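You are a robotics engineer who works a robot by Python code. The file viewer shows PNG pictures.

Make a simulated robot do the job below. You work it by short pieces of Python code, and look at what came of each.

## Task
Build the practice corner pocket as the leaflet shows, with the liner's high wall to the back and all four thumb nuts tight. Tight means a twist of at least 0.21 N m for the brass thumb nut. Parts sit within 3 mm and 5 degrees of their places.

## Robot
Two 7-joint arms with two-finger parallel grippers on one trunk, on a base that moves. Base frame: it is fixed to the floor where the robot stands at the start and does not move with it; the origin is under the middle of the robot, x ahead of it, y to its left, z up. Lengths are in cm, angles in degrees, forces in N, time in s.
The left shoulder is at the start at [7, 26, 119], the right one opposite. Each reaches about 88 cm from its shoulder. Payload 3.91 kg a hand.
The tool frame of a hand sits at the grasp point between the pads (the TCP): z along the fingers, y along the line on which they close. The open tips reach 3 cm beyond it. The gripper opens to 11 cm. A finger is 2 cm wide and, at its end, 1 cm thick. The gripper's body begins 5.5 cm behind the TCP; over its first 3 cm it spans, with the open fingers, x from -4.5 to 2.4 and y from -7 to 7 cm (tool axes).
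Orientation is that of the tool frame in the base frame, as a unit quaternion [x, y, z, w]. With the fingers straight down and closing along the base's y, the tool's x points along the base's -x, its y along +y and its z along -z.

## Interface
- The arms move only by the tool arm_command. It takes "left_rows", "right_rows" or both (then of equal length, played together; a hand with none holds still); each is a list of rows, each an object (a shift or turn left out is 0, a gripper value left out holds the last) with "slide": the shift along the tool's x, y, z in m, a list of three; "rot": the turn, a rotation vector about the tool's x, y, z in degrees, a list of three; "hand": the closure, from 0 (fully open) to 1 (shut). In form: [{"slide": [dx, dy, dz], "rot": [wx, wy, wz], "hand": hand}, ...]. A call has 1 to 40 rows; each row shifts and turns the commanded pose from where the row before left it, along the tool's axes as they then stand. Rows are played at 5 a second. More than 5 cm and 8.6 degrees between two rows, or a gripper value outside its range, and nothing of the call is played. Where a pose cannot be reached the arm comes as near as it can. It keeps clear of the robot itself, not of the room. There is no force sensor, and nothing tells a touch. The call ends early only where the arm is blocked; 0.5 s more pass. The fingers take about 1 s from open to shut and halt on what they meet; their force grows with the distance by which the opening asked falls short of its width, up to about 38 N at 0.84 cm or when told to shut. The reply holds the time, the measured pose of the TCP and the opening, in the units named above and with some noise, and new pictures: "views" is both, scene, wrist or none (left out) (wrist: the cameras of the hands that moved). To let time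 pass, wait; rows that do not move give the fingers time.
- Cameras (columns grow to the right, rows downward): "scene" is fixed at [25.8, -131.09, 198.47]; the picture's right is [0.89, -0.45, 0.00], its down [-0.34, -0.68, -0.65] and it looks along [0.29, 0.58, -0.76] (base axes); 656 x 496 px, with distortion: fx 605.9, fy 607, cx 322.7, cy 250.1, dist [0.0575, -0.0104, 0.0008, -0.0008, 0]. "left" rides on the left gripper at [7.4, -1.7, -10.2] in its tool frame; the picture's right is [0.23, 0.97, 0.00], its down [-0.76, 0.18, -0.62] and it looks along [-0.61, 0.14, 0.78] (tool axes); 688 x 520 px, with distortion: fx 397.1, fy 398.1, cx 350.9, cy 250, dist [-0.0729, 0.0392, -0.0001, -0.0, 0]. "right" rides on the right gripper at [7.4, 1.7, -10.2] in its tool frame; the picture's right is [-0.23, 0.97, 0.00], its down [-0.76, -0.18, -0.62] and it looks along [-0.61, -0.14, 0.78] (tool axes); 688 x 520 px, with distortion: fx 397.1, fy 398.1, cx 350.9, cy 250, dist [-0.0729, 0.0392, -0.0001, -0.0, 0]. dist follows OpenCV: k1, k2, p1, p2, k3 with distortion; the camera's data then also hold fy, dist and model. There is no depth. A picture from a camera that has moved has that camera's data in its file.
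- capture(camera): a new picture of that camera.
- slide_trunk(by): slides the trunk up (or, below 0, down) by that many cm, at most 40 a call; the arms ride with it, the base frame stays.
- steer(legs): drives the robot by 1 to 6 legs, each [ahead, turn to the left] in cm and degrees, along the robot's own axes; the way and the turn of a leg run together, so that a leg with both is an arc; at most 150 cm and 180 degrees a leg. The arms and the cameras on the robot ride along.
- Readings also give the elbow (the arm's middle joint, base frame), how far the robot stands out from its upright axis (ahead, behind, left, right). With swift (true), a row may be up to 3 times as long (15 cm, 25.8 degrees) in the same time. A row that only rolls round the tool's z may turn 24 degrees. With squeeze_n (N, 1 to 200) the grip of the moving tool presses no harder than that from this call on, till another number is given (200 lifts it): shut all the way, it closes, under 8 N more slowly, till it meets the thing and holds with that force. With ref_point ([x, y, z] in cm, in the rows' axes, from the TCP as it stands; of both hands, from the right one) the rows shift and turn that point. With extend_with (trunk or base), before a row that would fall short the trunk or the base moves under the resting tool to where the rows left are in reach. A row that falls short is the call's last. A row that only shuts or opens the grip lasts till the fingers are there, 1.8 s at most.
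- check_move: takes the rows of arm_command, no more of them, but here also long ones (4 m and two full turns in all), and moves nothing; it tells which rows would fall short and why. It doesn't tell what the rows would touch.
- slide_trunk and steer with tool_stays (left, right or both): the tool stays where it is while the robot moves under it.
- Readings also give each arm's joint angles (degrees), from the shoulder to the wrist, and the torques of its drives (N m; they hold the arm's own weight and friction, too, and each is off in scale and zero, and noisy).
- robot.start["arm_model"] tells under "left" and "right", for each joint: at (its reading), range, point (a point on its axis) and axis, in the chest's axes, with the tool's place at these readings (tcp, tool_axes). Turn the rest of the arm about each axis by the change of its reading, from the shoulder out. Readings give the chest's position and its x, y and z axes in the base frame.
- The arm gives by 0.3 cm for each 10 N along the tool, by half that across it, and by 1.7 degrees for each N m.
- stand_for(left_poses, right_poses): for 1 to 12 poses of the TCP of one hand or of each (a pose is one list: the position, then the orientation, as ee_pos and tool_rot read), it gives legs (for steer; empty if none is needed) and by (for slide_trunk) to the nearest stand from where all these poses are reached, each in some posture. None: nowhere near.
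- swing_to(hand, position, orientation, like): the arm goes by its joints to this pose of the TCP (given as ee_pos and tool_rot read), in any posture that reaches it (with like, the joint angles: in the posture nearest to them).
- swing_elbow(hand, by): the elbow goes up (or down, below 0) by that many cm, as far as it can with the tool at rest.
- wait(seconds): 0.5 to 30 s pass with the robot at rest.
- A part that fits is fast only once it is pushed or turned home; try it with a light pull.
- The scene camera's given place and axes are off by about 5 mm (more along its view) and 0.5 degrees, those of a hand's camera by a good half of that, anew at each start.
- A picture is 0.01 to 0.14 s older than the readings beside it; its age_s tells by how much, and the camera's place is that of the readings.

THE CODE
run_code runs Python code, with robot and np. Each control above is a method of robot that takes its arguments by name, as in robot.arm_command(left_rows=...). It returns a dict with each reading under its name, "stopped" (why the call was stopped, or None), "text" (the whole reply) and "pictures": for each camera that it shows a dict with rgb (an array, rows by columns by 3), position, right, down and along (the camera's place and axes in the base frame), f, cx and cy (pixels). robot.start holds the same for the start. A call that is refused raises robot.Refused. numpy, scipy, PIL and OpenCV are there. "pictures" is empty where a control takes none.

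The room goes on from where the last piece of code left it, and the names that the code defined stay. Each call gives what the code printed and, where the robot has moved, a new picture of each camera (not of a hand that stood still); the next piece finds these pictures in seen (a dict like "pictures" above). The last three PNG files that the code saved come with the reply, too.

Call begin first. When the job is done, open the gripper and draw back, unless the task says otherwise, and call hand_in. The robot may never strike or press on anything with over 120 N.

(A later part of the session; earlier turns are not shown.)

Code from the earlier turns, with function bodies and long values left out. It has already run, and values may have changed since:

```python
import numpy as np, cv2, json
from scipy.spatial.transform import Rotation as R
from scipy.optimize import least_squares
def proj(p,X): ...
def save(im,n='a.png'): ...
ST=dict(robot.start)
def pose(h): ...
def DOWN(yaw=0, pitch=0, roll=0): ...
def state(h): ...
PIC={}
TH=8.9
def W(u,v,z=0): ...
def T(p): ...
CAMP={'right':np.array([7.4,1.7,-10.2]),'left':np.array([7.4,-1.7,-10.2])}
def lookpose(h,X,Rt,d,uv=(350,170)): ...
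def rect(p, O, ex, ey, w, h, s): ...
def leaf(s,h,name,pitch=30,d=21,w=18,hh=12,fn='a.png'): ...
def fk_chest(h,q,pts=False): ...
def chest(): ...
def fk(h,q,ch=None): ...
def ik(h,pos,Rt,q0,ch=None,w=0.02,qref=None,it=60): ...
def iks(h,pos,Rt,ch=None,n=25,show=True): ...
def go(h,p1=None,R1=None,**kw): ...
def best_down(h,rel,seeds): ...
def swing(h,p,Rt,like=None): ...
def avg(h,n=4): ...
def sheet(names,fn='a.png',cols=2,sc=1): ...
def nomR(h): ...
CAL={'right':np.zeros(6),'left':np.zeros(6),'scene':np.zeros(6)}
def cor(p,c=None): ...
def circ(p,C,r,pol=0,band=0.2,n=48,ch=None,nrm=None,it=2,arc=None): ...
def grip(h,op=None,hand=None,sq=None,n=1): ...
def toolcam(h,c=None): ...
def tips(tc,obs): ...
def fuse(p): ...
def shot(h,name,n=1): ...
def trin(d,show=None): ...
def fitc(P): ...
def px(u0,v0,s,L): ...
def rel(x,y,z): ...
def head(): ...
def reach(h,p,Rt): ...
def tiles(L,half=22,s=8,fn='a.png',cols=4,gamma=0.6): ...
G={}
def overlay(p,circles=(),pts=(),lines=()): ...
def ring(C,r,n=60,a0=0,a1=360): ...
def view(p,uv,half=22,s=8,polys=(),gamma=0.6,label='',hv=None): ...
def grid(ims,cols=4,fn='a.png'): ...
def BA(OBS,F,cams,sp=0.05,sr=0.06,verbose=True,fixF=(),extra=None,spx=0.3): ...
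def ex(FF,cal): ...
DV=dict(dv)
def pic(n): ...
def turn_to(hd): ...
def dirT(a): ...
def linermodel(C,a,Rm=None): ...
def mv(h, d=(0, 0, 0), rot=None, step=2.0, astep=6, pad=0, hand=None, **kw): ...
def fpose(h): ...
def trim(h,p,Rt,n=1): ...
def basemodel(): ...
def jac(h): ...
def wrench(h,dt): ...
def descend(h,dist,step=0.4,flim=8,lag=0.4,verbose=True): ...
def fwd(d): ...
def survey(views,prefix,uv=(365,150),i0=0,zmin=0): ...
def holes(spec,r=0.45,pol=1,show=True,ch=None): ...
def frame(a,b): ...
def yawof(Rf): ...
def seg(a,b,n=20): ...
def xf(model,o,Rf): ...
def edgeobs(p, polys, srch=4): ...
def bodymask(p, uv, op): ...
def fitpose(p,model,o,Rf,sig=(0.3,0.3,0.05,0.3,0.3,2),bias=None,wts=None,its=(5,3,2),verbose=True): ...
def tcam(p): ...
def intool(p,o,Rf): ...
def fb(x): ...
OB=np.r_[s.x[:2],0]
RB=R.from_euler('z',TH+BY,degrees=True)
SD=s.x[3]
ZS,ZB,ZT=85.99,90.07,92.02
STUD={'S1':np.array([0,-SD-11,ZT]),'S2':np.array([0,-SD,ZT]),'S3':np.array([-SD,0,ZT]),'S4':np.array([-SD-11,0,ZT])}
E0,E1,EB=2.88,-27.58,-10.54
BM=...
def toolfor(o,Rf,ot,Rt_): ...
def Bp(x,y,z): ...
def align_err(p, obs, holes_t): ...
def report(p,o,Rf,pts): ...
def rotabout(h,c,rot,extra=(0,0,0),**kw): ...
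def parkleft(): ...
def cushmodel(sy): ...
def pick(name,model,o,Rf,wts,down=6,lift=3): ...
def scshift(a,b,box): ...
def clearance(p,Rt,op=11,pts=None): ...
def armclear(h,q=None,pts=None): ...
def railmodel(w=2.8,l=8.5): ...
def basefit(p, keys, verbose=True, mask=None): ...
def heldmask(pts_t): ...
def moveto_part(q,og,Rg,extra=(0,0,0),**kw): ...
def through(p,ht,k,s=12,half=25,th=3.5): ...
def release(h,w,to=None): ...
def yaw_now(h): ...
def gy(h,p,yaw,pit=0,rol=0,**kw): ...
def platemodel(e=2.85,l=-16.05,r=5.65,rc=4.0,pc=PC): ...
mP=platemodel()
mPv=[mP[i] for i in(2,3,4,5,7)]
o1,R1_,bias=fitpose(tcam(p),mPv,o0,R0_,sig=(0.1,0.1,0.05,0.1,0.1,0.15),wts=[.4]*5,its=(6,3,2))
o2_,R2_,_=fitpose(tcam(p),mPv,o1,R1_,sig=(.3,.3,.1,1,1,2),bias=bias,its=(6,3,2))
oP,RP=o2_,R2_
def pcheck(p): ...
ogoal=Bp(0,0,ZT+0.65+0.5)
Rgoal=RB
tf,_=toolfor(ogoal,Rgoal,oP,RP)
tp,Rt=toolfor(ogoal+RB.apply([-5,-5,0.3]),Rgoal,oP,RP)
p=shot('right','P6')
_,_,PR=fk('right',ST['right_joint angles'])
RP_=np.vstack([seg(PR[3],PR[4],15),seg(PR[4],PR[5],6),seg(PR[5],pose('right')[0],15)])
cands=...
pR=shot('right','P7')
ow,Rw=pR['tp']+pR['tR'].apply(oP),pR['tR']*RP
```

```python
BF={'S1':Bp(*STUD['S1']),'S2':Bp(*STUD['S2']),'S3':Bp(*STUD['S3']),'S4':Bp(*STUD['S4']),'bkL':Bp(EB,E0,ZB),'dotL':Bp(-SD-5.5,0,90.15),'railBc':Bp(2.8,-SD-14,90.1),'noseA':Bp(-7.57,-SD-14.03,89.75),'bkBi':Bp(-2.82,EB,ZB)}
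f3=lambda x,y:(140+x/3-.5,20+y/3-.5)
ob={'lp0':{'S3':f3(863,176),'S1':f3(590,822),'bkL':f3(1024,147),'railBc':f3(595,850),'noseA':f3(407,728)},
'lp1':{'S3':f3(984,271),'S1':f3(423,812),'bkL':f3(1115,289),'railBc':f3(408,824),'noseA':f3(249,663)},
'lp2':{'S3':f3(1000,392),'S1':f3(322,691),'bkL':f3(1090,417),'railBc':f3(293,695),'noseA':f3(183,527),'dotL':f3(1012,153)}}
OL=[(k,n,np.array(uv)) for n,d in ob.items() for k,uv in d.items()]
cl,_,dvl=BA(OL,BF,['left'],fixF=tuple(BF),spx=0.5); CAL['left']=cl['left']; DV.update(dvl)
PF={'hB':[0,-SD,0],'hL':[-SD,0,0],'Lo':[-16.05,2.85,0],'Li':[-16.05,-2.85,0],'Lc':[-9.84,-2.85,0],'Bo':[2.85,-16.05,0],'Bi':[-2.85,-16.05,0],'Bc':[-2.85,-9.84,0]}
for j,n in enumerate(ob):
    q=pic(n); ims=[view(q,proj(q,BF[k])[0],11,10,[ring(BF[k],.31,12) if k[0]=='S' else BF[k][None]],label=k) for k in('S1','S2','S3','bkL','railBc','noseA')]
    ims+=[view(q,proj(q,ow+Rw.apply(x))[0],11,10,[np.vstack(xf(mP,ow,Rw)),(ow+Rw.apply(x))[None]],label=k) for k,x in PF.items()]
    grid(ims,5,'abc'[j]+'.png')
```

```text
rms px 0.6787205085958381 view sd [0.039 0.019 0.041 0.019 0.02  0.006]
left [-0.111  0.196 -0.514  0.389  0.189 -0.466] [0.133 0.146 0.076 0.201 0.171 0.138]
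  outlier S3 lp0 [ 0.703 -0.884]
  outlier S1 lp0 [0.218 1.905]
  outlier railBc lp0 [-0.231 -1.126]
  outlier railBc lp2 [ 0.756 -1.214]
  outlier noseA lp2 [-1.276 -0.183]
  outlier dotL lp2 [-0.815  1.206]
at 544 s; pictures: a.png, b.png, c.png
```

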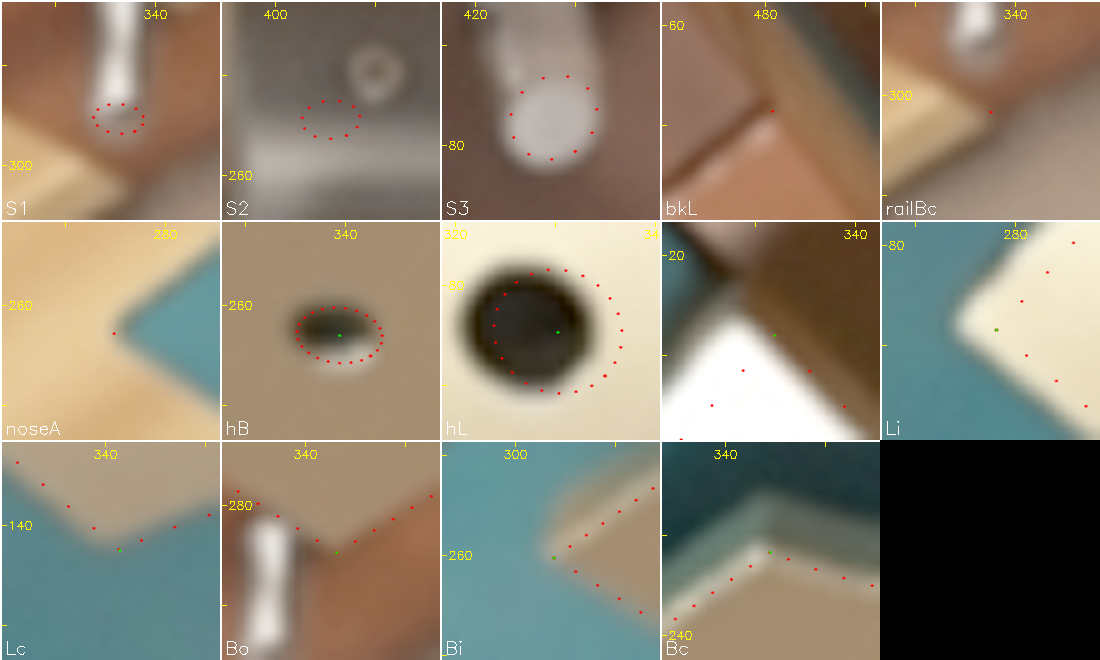

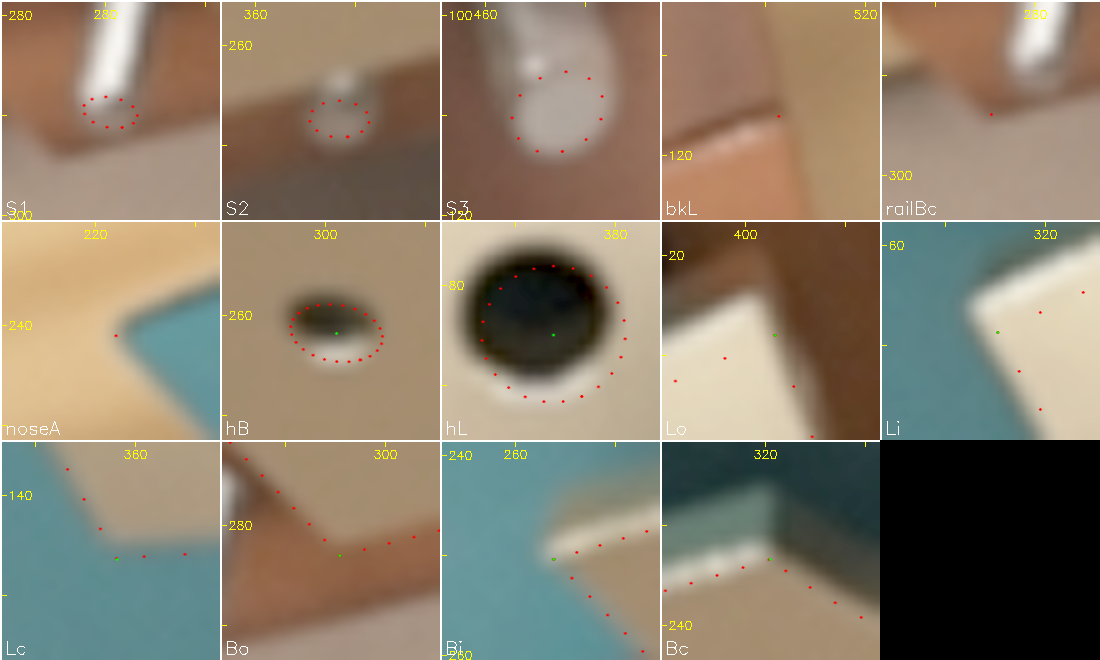

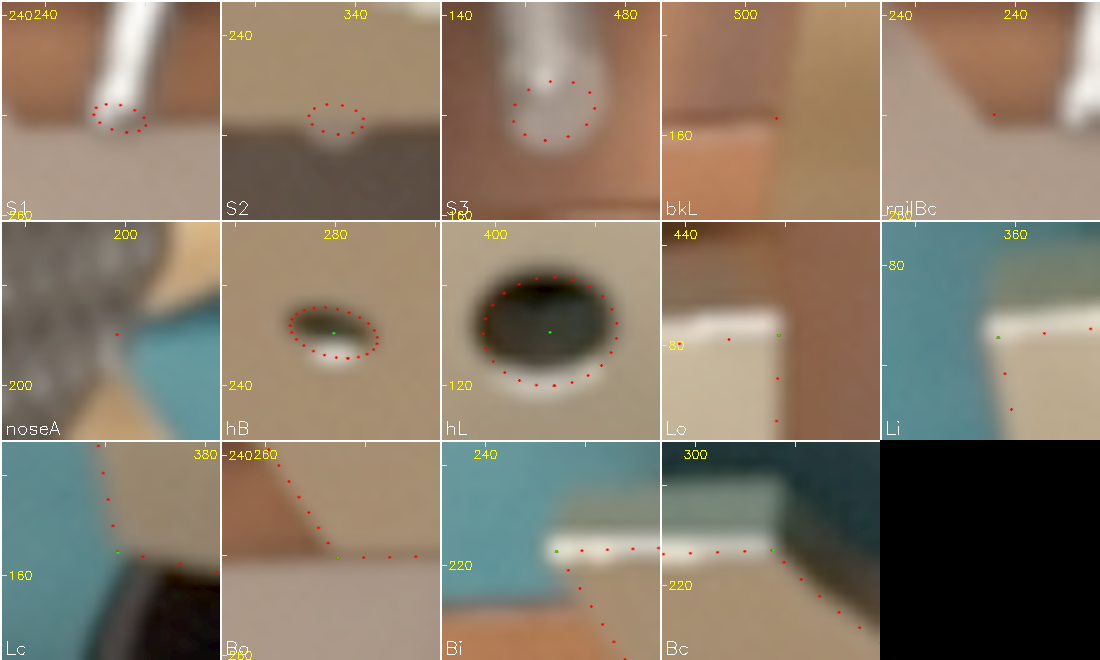

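```python
off={'lp0':{'S1':(0,.7),'S3':(-.1,.8),'bkL':(.2,.2),'railBc':(0,.8),'hB':(-.3,.3),'hL':(-3.1,-.4),'Lo':(-4,-2.3),'Li':(-4.4,-.7),'Lc':(-1.4,0),'Bo':(0,.1),'Bi':(-.8,-.6),'Bc':(-.7,-.4)},
'lp1':{'S1':(0,.6),'S2':(0,.8),'S3':(.2,.5),'bkL':(.3,.3),'railBc':(-.2,.5),'hB':(-.3,-.2),'hL':(-1.6,-1),'Lo':(-1.5,-4.3),'Li':(-3.1,-2.7),'Lc':(-1.3,-1.1),'Bo':(-.2,-.6),'Bi':(-1.3,-.7),'Bc':(-.3,-.9)},
'lp2':{'S1':(0,.7),'S2':(0,1),'S3':(-.1,1.2),'bkL':(.1,.5),'railBc':(-.7,1.2),'hB':(0,.1),'hL':(-.3,.1),'Lo':(.5,-1.9),'Li':(-1.4,-1.5),'Lc':(-.1,.4),'Bo':(0,.1),'Bi':(-1,0),'Bc':(.6,-.2)}}
OL2={n:{k:proj(pic(n),BF[k] if k in BF else ow+Rw.apply(PF[k]))[0]+d for k,d in dd.items()} for n,dd in off.items()}
OL2['lp2']['dotL']=circ(pic('lp2'),BF['dotL'],0.61,-1,band=.25,it=3)[3]
def fj(x):
    c=x[:6]; o=ow+Rw.apply(x[6:9]); Rf=Rw*R.from_rotvec(np.radians(x[9:12])); r=[c/0.4,x[6:9]/0.3,x[9:12]/2,[x[12]/0.1]]
    for j,n in enumerate(OL2):
        dv=x[13+6*j:19+6*j]; q=cor(PIC[n],c+dv); r.append(dv/np.r_[.05,.05,.05,.06,.06,.06])
        for k,uv in OL2[n].items():
            if k in BF: X=BF[k]
            else:
                l=np.array(PF[k],float); l[np.isclose(l,-16.05)]-=x[12]; X=o+Rf.apply(l)
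            r.append((proj(q,X)[0]-uv)/0.4)
    # the pinch fixes the neck in the tool frame
    nk=np.array([.6,.6,0]); r.append((o+Rf.apply(nk)-ow-Rw.apply(nk))/0.08)
    return np.concatenate(r)
s=least_squares(fj,np.r_[CAL['left'],np.zeros(25)],loss='soft_l1',f_scale=2); x=s.x; sd=np.sqrt(np.diag(np.linalg.inv(s.jac.T@s.jac)))
print('cal',x[:6],sd[:6]); print('plate',x[6:13],sd[6:13]); print('rms',np.sqrt(np.mean(s.fun**2)))
CAL['left']=x[:6].copy()
for j,n in enumerate(OL2): DV[n]=x[13+6*j:19+6*j]
ow2,Rw2=ow+Rw.apply(x[6:9]),Rw*R.from_rotvec(np.radians(x[9:12]))
for nm,(o,Rf) in(('right cam',(ow,Rw)),('left cam',(ow2,Rw2))):
    print(nm,[RB.inv().apply(o+Rf.apply(PF[k])-OB) for k in('hB','hL')],RB.inv().apply(o-OB),'up',np.degrees(RB.inv().apply(Rf.apply([0,0,1]))[:2]))
```

```text
cal [-0.029 -0.144 -0.303  0.062  0.1   -0.269] [0.086 0.122 0.057 0.16  0.114 0.12 ]
plate [-0.16   0.098  0.033  0.53   0.043  0.222  0.076] [0.035 0.02  0.056 0.211 0.283 0.08  0.017]
rms 0.7052878810458516
right cam [array([ -5.018, -18.514,  93.494]), array([-18.585,  -4.863,  93.504])] [-4.976 -4.905 93.537] up [-0.137 -0.181]
left cam [array([ -5.126, -18.415,  93.4  ]), array([-18.745,  -4.817,  93.547])] [-5.136 -4.807 93.569] up [-0.095 -0.711]
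at 544 s; pictures: none, as the robot has not moved
```

```python
oP,RP=intool(pR,ow2,Rw2); LEN=16.05+0.076
for k in PF: PF[k]=[-LEN if abs(v+16.05)<1e-6 else v for v in PF[k]]
mP=platemodel(l=-LEN)
moveto_part(pR,Bp(0,0,ZT+0.65+0.45),RB,step=1.2)
pR=shot('right','P8'); report(pR,oP,RP,[PF['hB'],PF['hL'],[0,0,0]]); state('right')
ow,Rw=pR['tp']+pR['tR'].apply(oP),pR['tR']*RP
shot('left','lp3'); DV['lp3']=DV['lp2']
for k in('position','right','down','along','tp','tR'): PIC['lp3'][k]=PIC['lp2'][k]
X,yaw,pit,d=((81,-18,92),-55,5,30); Rt_=DOWN(TH+yaw,pit); pp=lookpose('left',W(*X),Rt_,d,(340,170))
_,_,PR=fk('right',ST['right_joint angles']); RP_=np.vstack([seg(PR[3],PR[4],15),seg(PR[4],PR[5],6),seg(PR[5],pose('right')[0],15)])
print(T(pp),reach('left',pp,Rt_),clearance(pp,Rt_,11,RP_))
q=pic('lp3'); save(view(q,(400,200),160,4,[np.vstack(xf(mP,ow,Rw)),np.vstack(xf([BM[k] for k in STUD],OB,RB))],hv=120),'a.png')
def ptiles(n,fn,keys=('S1','S4','dotL','railBc')):
    q=pic(n); ims=[view(q,proj(q,BF[k])[0],11,10,[ring(BF[k],.31,12) if k[0]=='S' else ring(BF[k],.61,24) if k[0]=='d' else BF[k][None]],label=k) for k in keys]
    ims+=[view(q,proj(q,ow+Rw.apply(x))[0],11,10,[np.vstack(xf(mP,ow,Rw)),(ow+Rw.apply(x))[None]]+[ring(BF['S3' if k=='hL' else 'S2'],.31,12)]*(k[0]=='h'),label=k) for k,x in PF.items()]
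    grid(ims,4,fn)
ptiles('lp3','b.png')
```

```text
move [ 5.216  4.753 -0.457] [-0.709  0.107 -0.045]
part in base frame: [array([  0.052, -13.748,  93.04 ]), array([-13.584,  -0.167,  92.996]), array([ 0.025, -0.139, 92.996])] up axis (deg) [-0.001  0.182]
right t 547.0 pos [92.67  3.11 95.17] yaw 142.81 z-axis [ 0.003 -0.009 -1.   ] open 3.25 J [85.1, 1.7, -121.5, 41.5, -64.6, 19.3, 33.8] elb [82.41, -17.12, 130.02]
[ 76.142 -12.232 107.893] (array([ 101.,  -12., -110.,   74.,  -66.,   16.,   91.]), np.float64(0.0), 11) [ 9.   6.6  5.2 11.4]
at 547 s; pictures: scene, right, a.png, b.png
```

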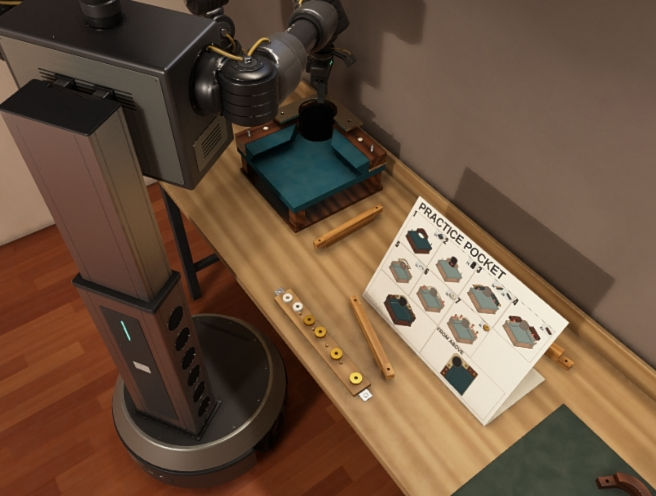

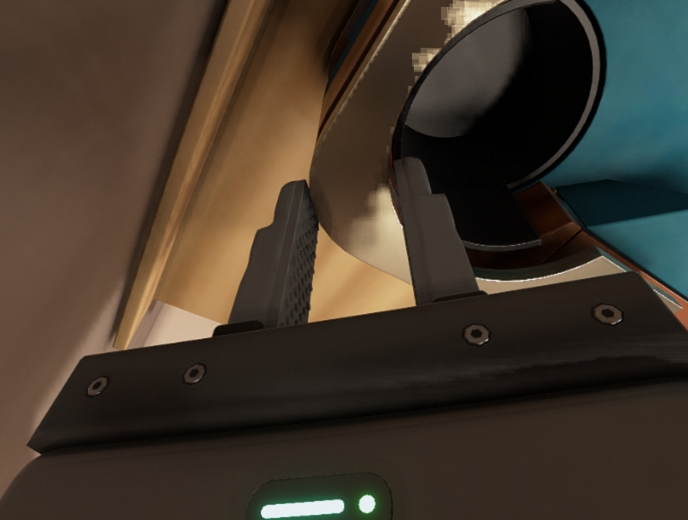

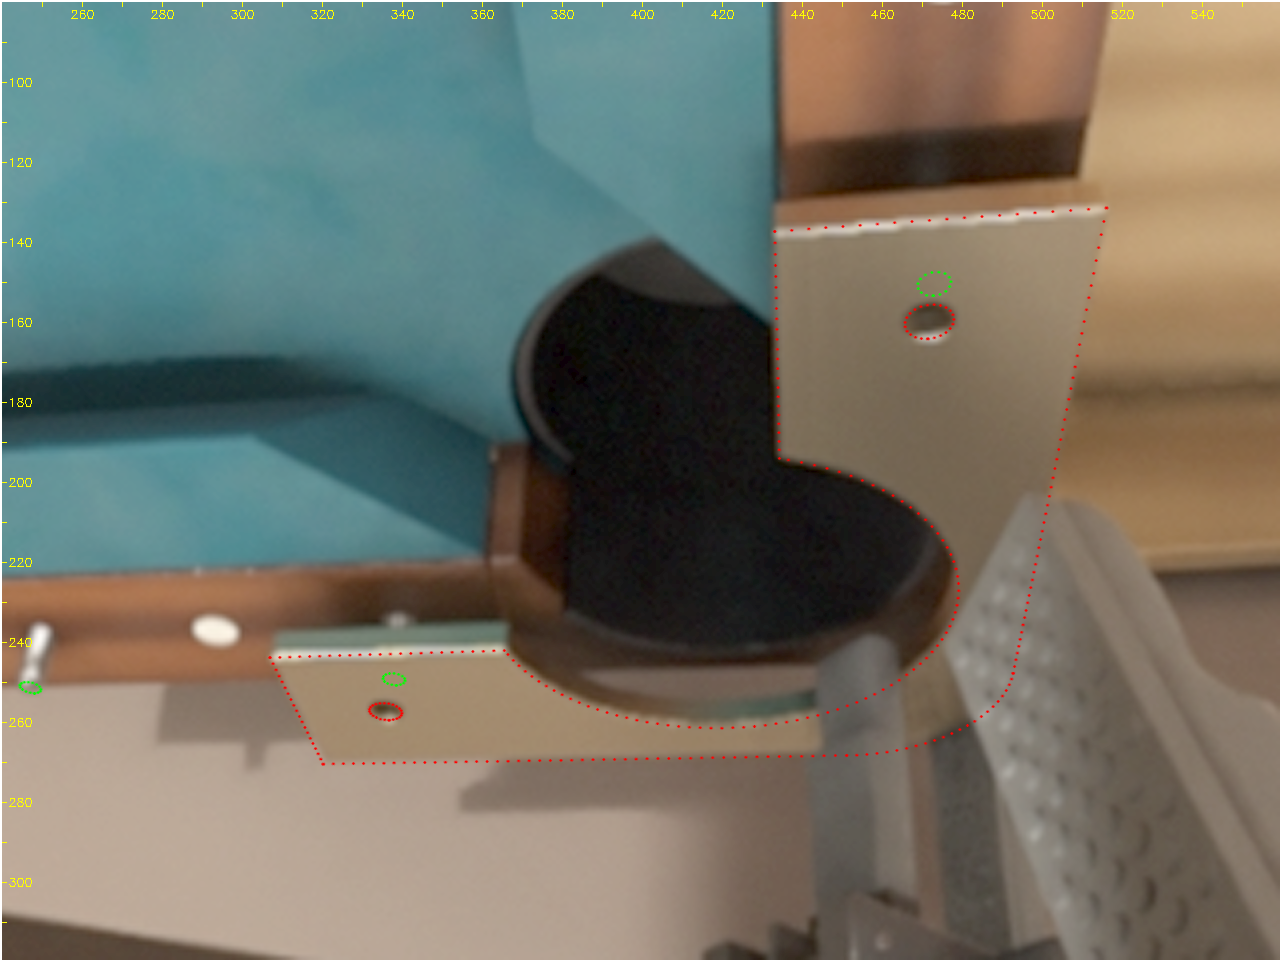

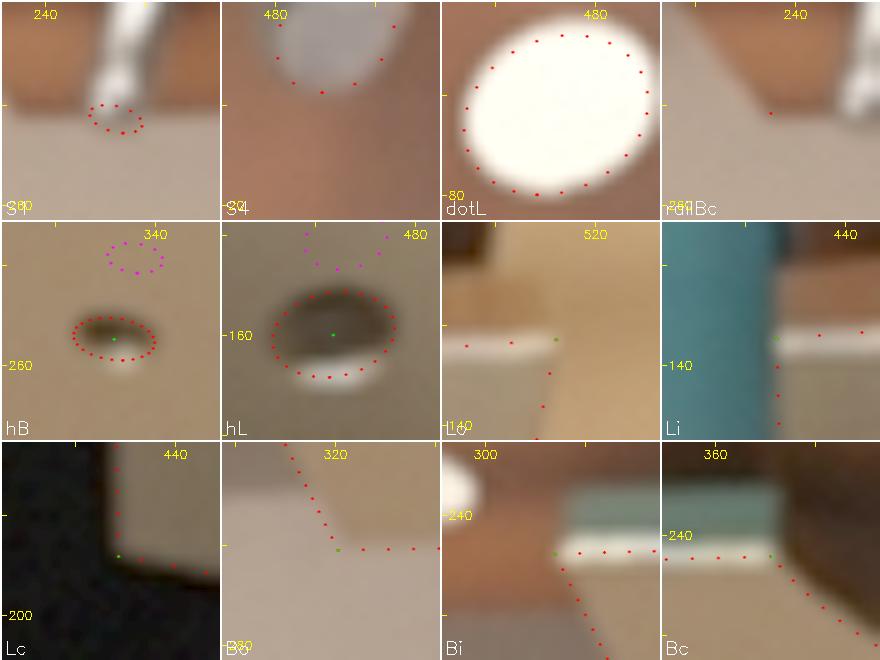

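```python
def descend2(h,dist,step=0.1,mlim=0.25,flim=4):
    z0=fpose(h)[0][2]; n=int(np.ceil(abs(dist)/step-1e-6)); s=dist/n; ref=np.array(ST[h+'_joint torques'])
    for i in range(n):
        r=mv(h,[0,0,-s]); tq=np.array(ST[h+'_joint torques']); p=fpose(h)[0]; F=wrench(h,tq-ref); dw=(tq-ref)[4:]
        print('  z %.2f'%p[2],'uv',T(p)[:2],'F',np.round(T(F[:3]),1),'wrist',np.round(dw,2))
        if r['stopped'] or abs(dw[1])>mlim or F[2]>flim: print('  contact'); return False
    return True
mv('right',RB.apply([-0.04,0.12,-0.05]),pad=1); pR=shot('right','P9'); report(pR,oP,RP,[PF['hB'],PF['hL'],[0,0,0]])
ok=descend2('right',1.0)
pR=shot('right','P10'); report(pR,oP,RP,[PF['hB'],PF['hL'],[0,0,0]]); ow,Rw=pR['tp']+pR['tR'].apply(oP),pR['tR']*RP
shot('left','lp4'); DV['lp4']=DV['lp2']
for k in('position','right','down','along','tp','tR'): PIC['lp4'][k]=PIC['lp2'][k]
q=pic('lp4'); save(view(q,(400,200),160,4,[np.vstack(xf(mP,ow,Rw))],hv=120),'a.png')
```

```text
part in base frame: [array([  0.012, -13.54 ,  92.982]), array([-13.62 ,   0.045,  92.936]), array([-0.011,  0.069, 92.946])] up axis (deg) [-0.043  0.15 ]
  z 95.16 uv [ 91.958 -11.112] F [ 0.3  0.2 -0.6] wrist [-0.03  0.02  0.02]
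  z 94.98 uv [ 91.966 -11.099] F [ 0.4 -1.1  0.3] wrist [-0.09 -0.06  0.12]
  z 94.97 uv [ 91.969 -11.106] F [-1.3 -0.8  1.2] wrist [ 0.13  0.12 -0.01]
  z 94.80 uv [ 91.878 -11.162] F [-0.4 -1.   0.2] wrist [ 0.04 -0.05  0.06]
  z 94.68 uv [ 91.94  -11.042] F [-0.2 -0.5  0.3] wrist [ 0.06 -0.09  0.08]
  z 94.68 uv [ 91.942 -11.045] F [-0.4 -0.8  1.5] wrist [ 0.09  0.12 -0.01]
  z 94.44 uv [ 91.925 -11.144] F [-0.1 -0.7 -0. ] wrist [ 0.06  0.   -0.01]
  z 94.28 uv [ 91.859 -11.156] F [-0.2 -0.9  0.8] wrist [ 0.06 -0.09  0.06]
  z 94.30 uv [ 91.94  -11.021] F [-0.5  0.6  0.5] wrist [ 0.08 -0.08  0.05]
  z 94.08 uv [ 91.902 -11.1  ] F [-1.  -1.5  0.7] wrist [ 0.08 -0.07  0.04]
part in base frame: [array([ -0.027, -13.546,  91.9  ]), array([-13.669,   0.03 ,  91.863]), array([-0.06 ,  0.063, 91.873])] up axis (deg) [-0.04   0.115]
at 554 s; pictures: scene, right, a.png
```

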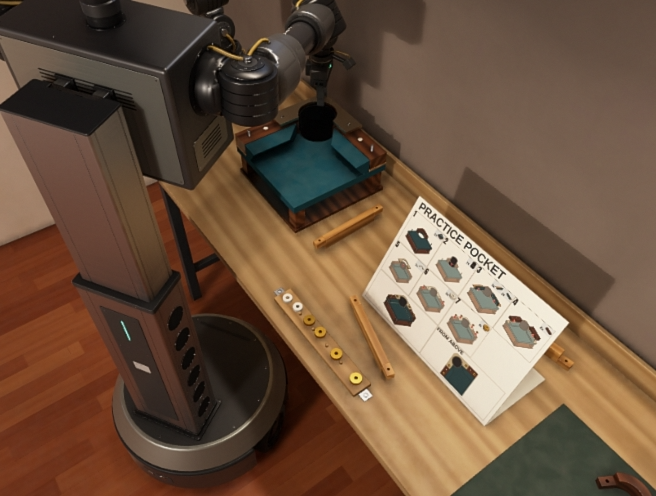

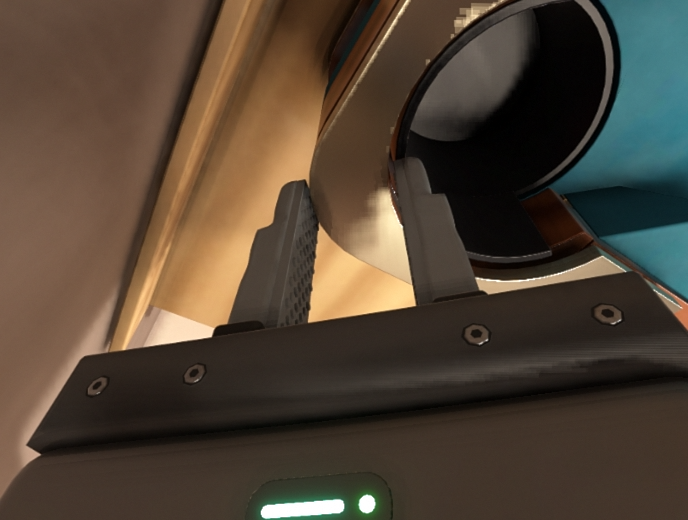

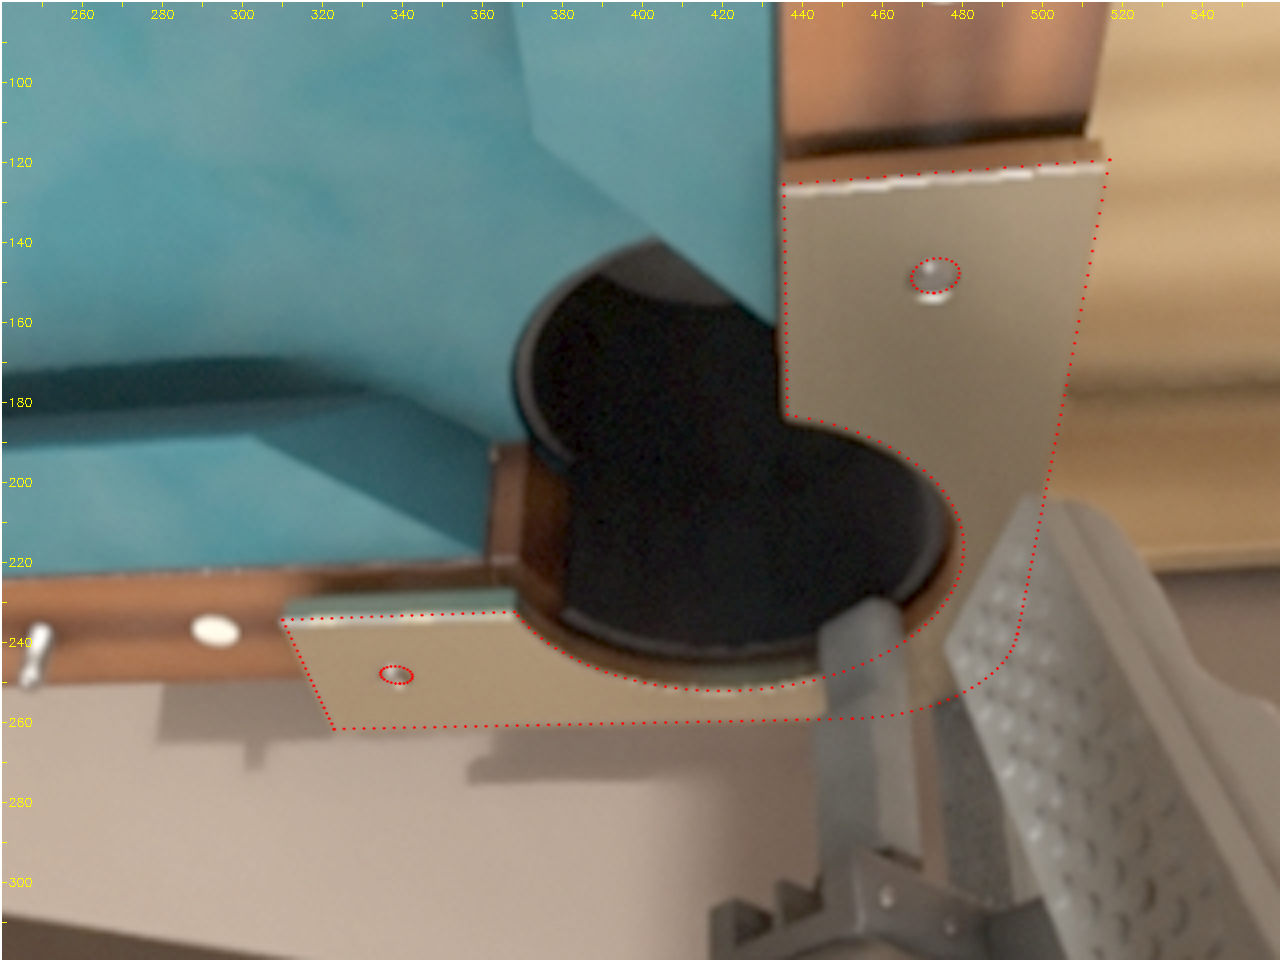

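```python
ok=descend2('right',0.2)
release('right',3.2,to=4.2); p=shot('right','P11'); mv('right',[0,0,7],step=2)
shot('left','lp5'); DV['lp5']=DV['lp2']
for k in('position','right','down','along','tp','tR'): PIC['lp5'][k]=PIC['lp2'][k]
q=pic('lp5'); save(view(q,(400,190),160,4,[np.vstack(xf(mP,Bp(0,0,90.75),RB)),np.vstack(xf([BM[k] for k in STUD],OB,RB))],hv=120),'a.png')
save(view(p,(344,170),344,2,[np.vstack(xf(mP,Bp(0,0,90.75),RB))],hv=170),'b.png')
```

```text
z 94.08 uv [ 91.911 -11.103] F [0.6 0.4 0.1] wrist [-0.03  0.06  0.05]
  z 93.99 uv [ 91.984 -11.104] F [ 0.5 -0.4  0.2] wrist [ 0.02 -0.09  0.03]
at 560 s; pictures: scene, right, a.png, b.png
```

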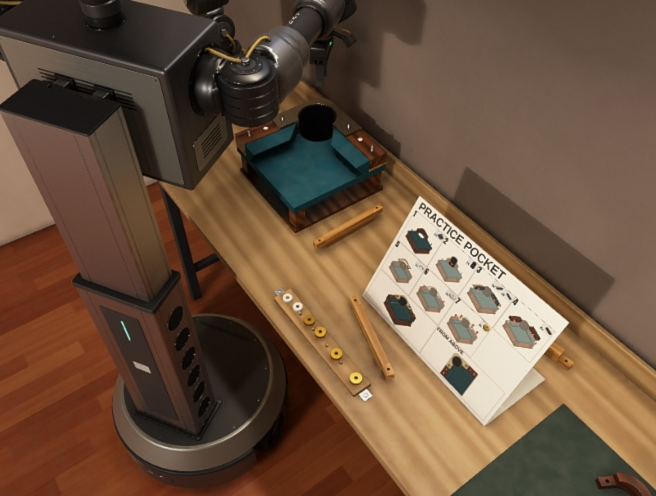

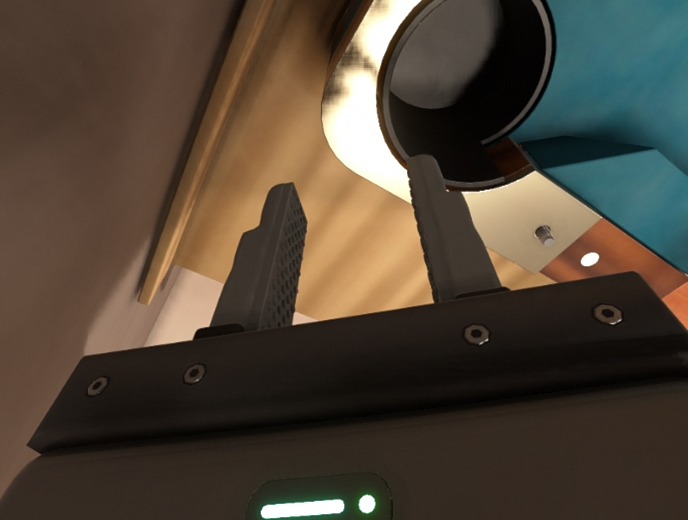

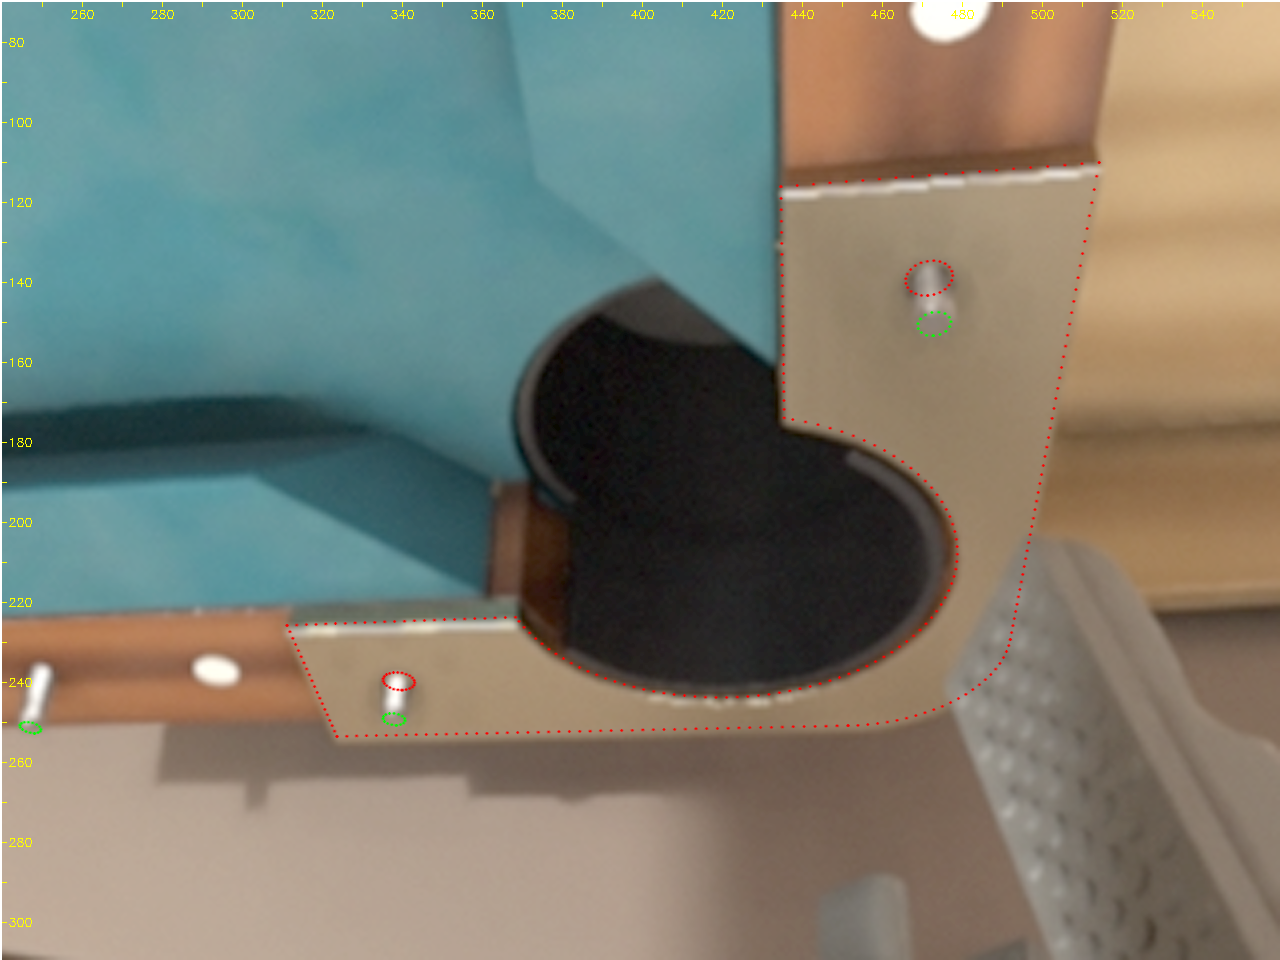

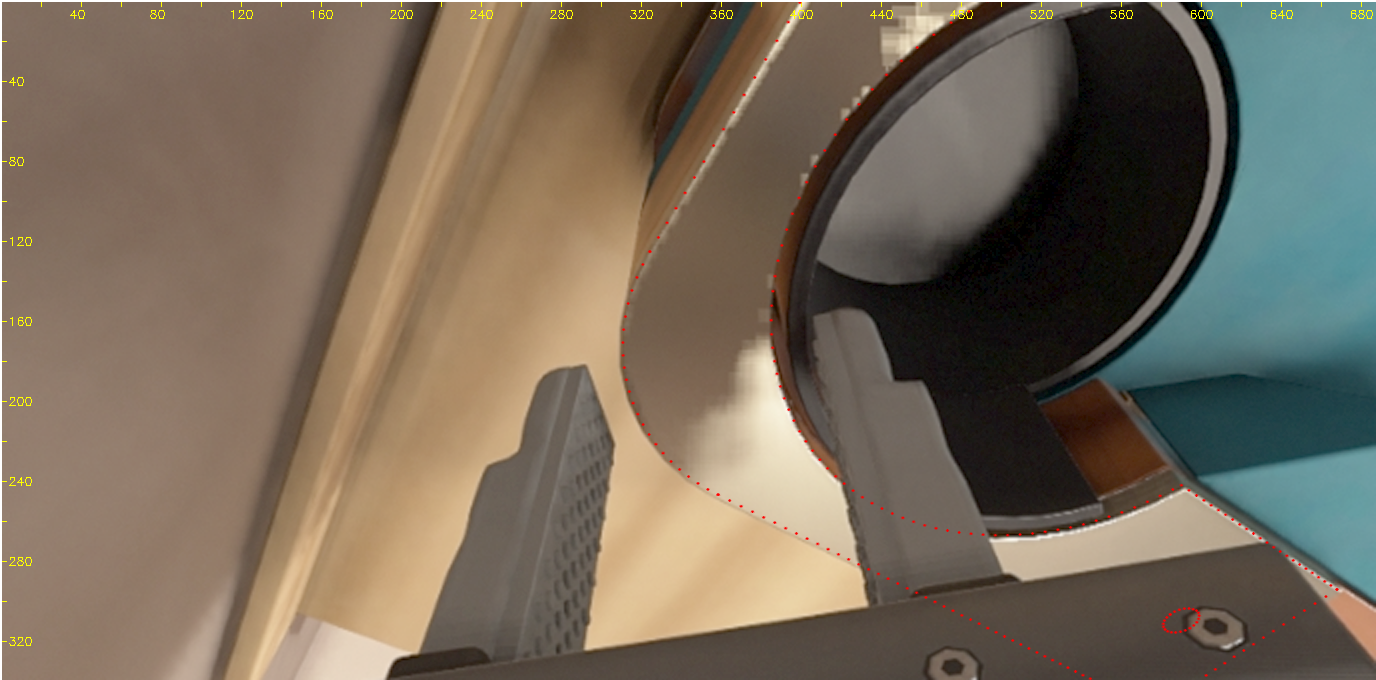

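```python
gy('left',W(58,8,114),-90,0); parkleft(); state('left')
gy('right',rel(46,-16,108),150,hand=0); turn_to(-28)
ns=survey([((49.4,-61,78),180,0,24),((49.4,-61,78),90,0,24),((49.4,-61,78),260,-8,24),((49.4,-76,78),260,0,26),((49.4,-76,78),180,-10,26),((49.4,-76,78),80,0,26)],'tr',zmin=87)
sheet(ns)
```

```text
left t 565.5 pos [ 36.12  22.9  116.97] yaw -138.78 z-axis [-0.001  0.008 -1.   ] open 11.01 J [131.6, 57.9, -123.0, 140.8, -76.3, 15.5, -11.3] elb [14.2, 31.13, 147.94]
base [ 28.129 -32.574] -28.4
[ 51.891 -60.717  89.621] (array([  77.,   16., -118.,  120.,  -68.,  -26.,  -17.]), np.float64(0.0), 16)
[ 49.683 -63.491  89.621] (array([  77.,   22., -118.,  123.,  -68.,  -28.,   71.]), np.float64(0.0), 16)
[ 49.269 -60.114  89.855] (array([  73.,   25., -112.,  125.,  -65.,  -28., -103.]), np.float64(0.0), 19)
[ 49.813 -72.706  91.439] (array([  79.,   38., -114.,  120.,  -67.,  -23., -118.]), np.float64(0.0), 17)
[ 50.331 -75.835  91.811] (array([  72.,   48., -104.,  122.,  -64.,  -31.,  -51.]), np.float64(0.0), 20)
[ 48.987 -79.294  91.439] (array([  77.,   47., -109.,  115.,  -67.,  -20.,   47.]), np.float64(0.0), 17)
at 594 s; pictures: scene, right, left, a.png
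```

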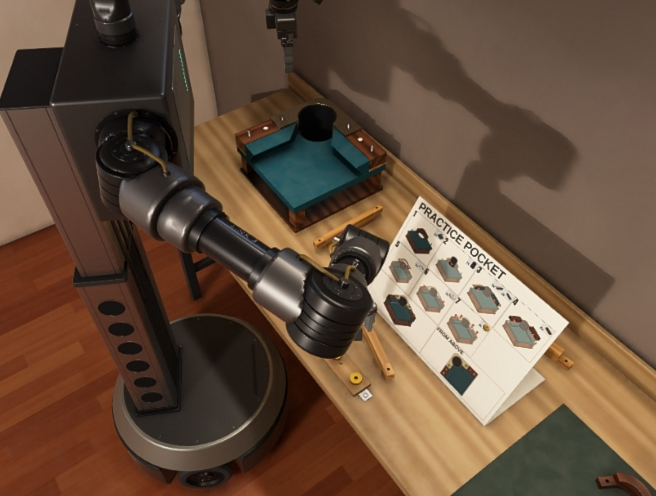

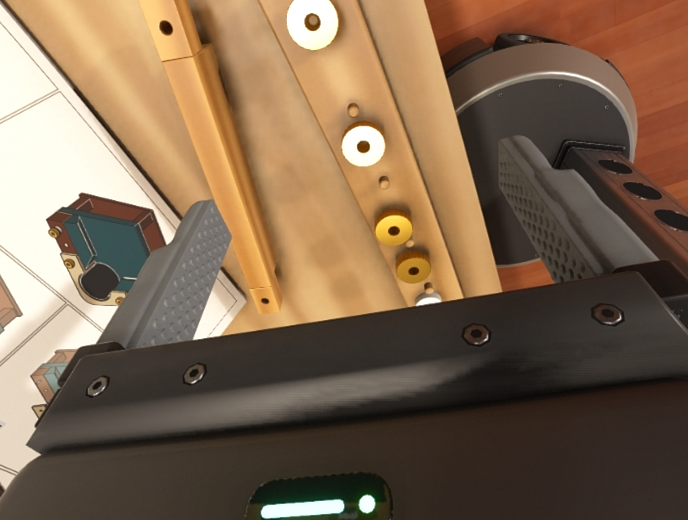

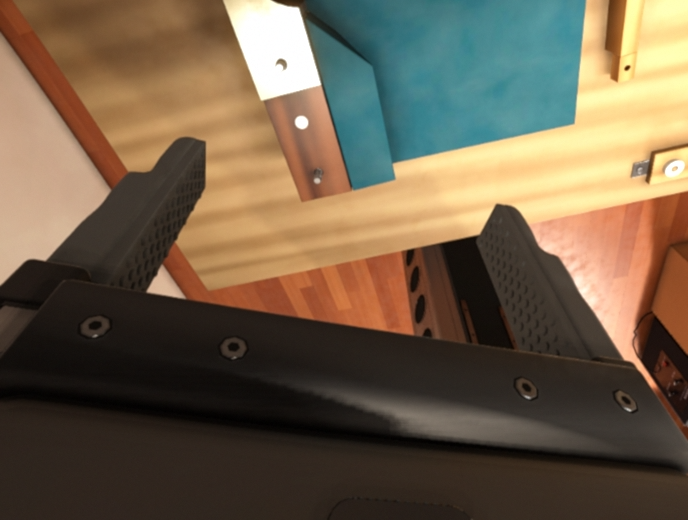

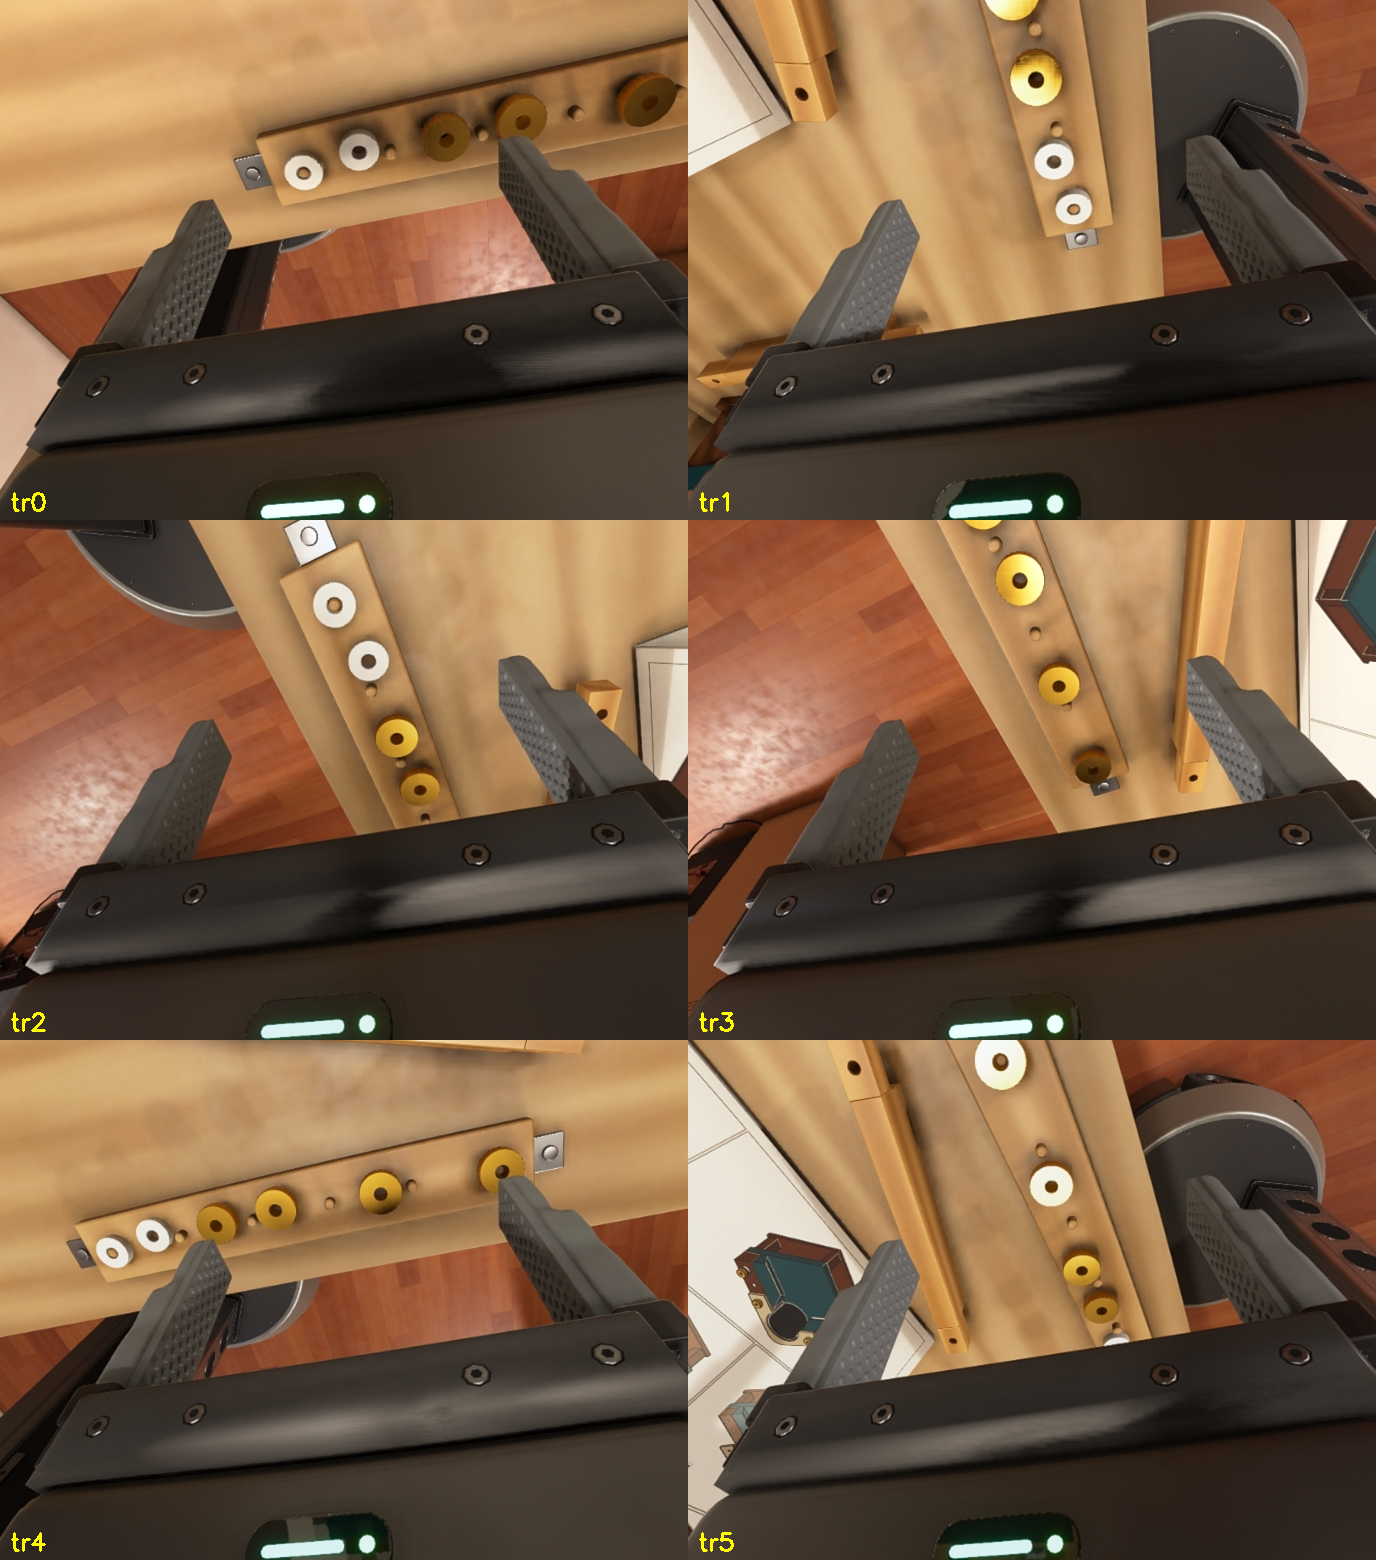

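```python
ON=holes({'n1':{'tr0':(446.5,140),'tr1':(348,80),'tr2':(396.5,219),'tr4':(216,186),'tr5':(413.5,271)},'n2':{'tr2':(420,270),'tr3':(332,60.5),'tr4':(275.5,171),'tr5':(393.5,231)},
'n3':{'tr3':(371,166),'tr4':(380.5,154),'tr5':(363,147)},'n4':{'tr3':(405,250),'tr4':(502,131),'tr5':(312.5,21)}},r=0.42,pol=1)
_,FF,dv=BA(ON,G,[])
for k in('n1','n2','n3','n4'): G[k]=FF[k]
print([T(G[k]) for k in('s1','s2')])
trin({'tr0':(257,134),'tr2':(359,20),'tr1':(358,237),'tr4':(75,184)},'tray corner'); trin({'tr0':(282,205),'tr2':(280,58),'tr1':(424,225),'tr4':(107,242)},'tray corner2')
trin({'tr0':(391,155),'tr2':(371.5,172),'tr1':(368.5,133),'tr4':(180.5,198)},'peg'); trin({'tr0':(577,114),'tr3':(348,115),'tr4':(329.5,164),'tr5':(384,184)},'peg')
for k,n,r in(('s1','tr2',1.1),('s2','tr2',1.1),('n1','tr1',1.35),('n2','tr3',1.35),('n3','tr5',1.35)):
    c=circ(cor(PIC[n]),G[k],r,0,band=.2); print(k,'outer r %.2f q %.2f'%c[1:3],c[0]-G[k])
ims=[]
for k,n in(('n1','tr2'),('n2','tr2'),('n4','tr3'),('n1','tr5'),('s2','tr1'),('s1','tr1'),('n3','tr0'),('n1','tr0')):
    q=cor(PIC[n]); ims.append(view(q,proj(q,G[k]-[0,0,.5])[0],34,5,[ring(G[k],1.38 if k[0]=='n' else 1.1,24),ring(G[k]-[0,0,.8],1.38 if k[0]=='n' else 1.1,24)],label=k+n))
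grid(ims,4)
```

```text
n1 tr0 r 0.43 q 1.00 [446.32  140.246]
n1 tr1 r 0.40 q 1.00 [347.715  79.668]
n1 tr2 r 0.41 q 1.00 [396.402 218.47 ]
n1 tr4 r 0.41 q 1.00 [215.541 185.64 ]
n1 tr5 r 0.40 q 1.00 [413.302 270.696]
n2 tr2 r 0.41 q 1.00 [419.664 269.823]
n2 tr3 r 0.42 q 1.00 [331.399  60.36 ]
n2 tr4 r 0.41 q 1.00 [275.058 170.128]
n2 tr5 r 0.39 q 1.00 [393.459 230.508]
n3 tr3 r 0.41 q 1.00 [370.482 166.068]
n3 tr4 r 0.41 q 1.00 [380.181 153.731]
n3 tr5 r 0.39 q 1.00 [363.012 146.344]
n4 tr3 r 0.40 q 0.81 [404.781 250.238]
n4 tr4 r 0.41 q 1.00 [501.694 131.447]
n4 tr5 r 0.41 q 1.00 [311.993  21.754]
rms px 0.05697866517721 view sd [0.042 0.027 0.014 0.017 0.023 0.008]
n1 [ 49.512 -65.659  78.533] [0.029 0.028 0.061]
n2 [ 49.691 -69.954  78.531] [0.03  0.029 0.062]
n3 [ 49.345 -76.845  78.567] [0.03  0.032 0.066]
n4 [ 49.227 -84.371  78.595] [0.03  0.04  0.072]
[array([ 49.058, -56.894,  77.858]), array([ 49.65 , -60.553,  77.868])]
tray corner [ 51.508 -54.449  76.901] [[-1.4, 2.7], [-0.7, 0.2], [-2.0, -1.7], [-0.3, -0.5]]
tray corner2 [ 46.624 -54.49   77.108] [[-0.5, -0.9], [-1.7, 1.3], [-0.8, -0.7], [-0.8, 0.2]]
peg [ 49.046 -62.391  77.944] [[0.1, -1.6], [-1.6, 0.7], [-0.5, -1.5], [-1.8, 0.5]]
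peg [ 49.156 -73.408  77.768] [[1.6, -1.3], [-3.0, -0.6], [0.2, -0.1], [-1.3, 0.4]]
s1 outer r 1.20 q 1.00 [0.009 0.003 0.   ]
s2 outer r 1.21 q 1.00 [0.004 0.015 0.   ]
n1 outer r 1.35 q 0.81 [-0.016  0.016  0.   ]
n2 outer r 1.35 q 0.96 [ 0.125 -0.065  0.   ]
n3 outer r 1.36 q 1.00 [-0.073 -0.031  0.   ]
at 594 s; pictures: a.png
```

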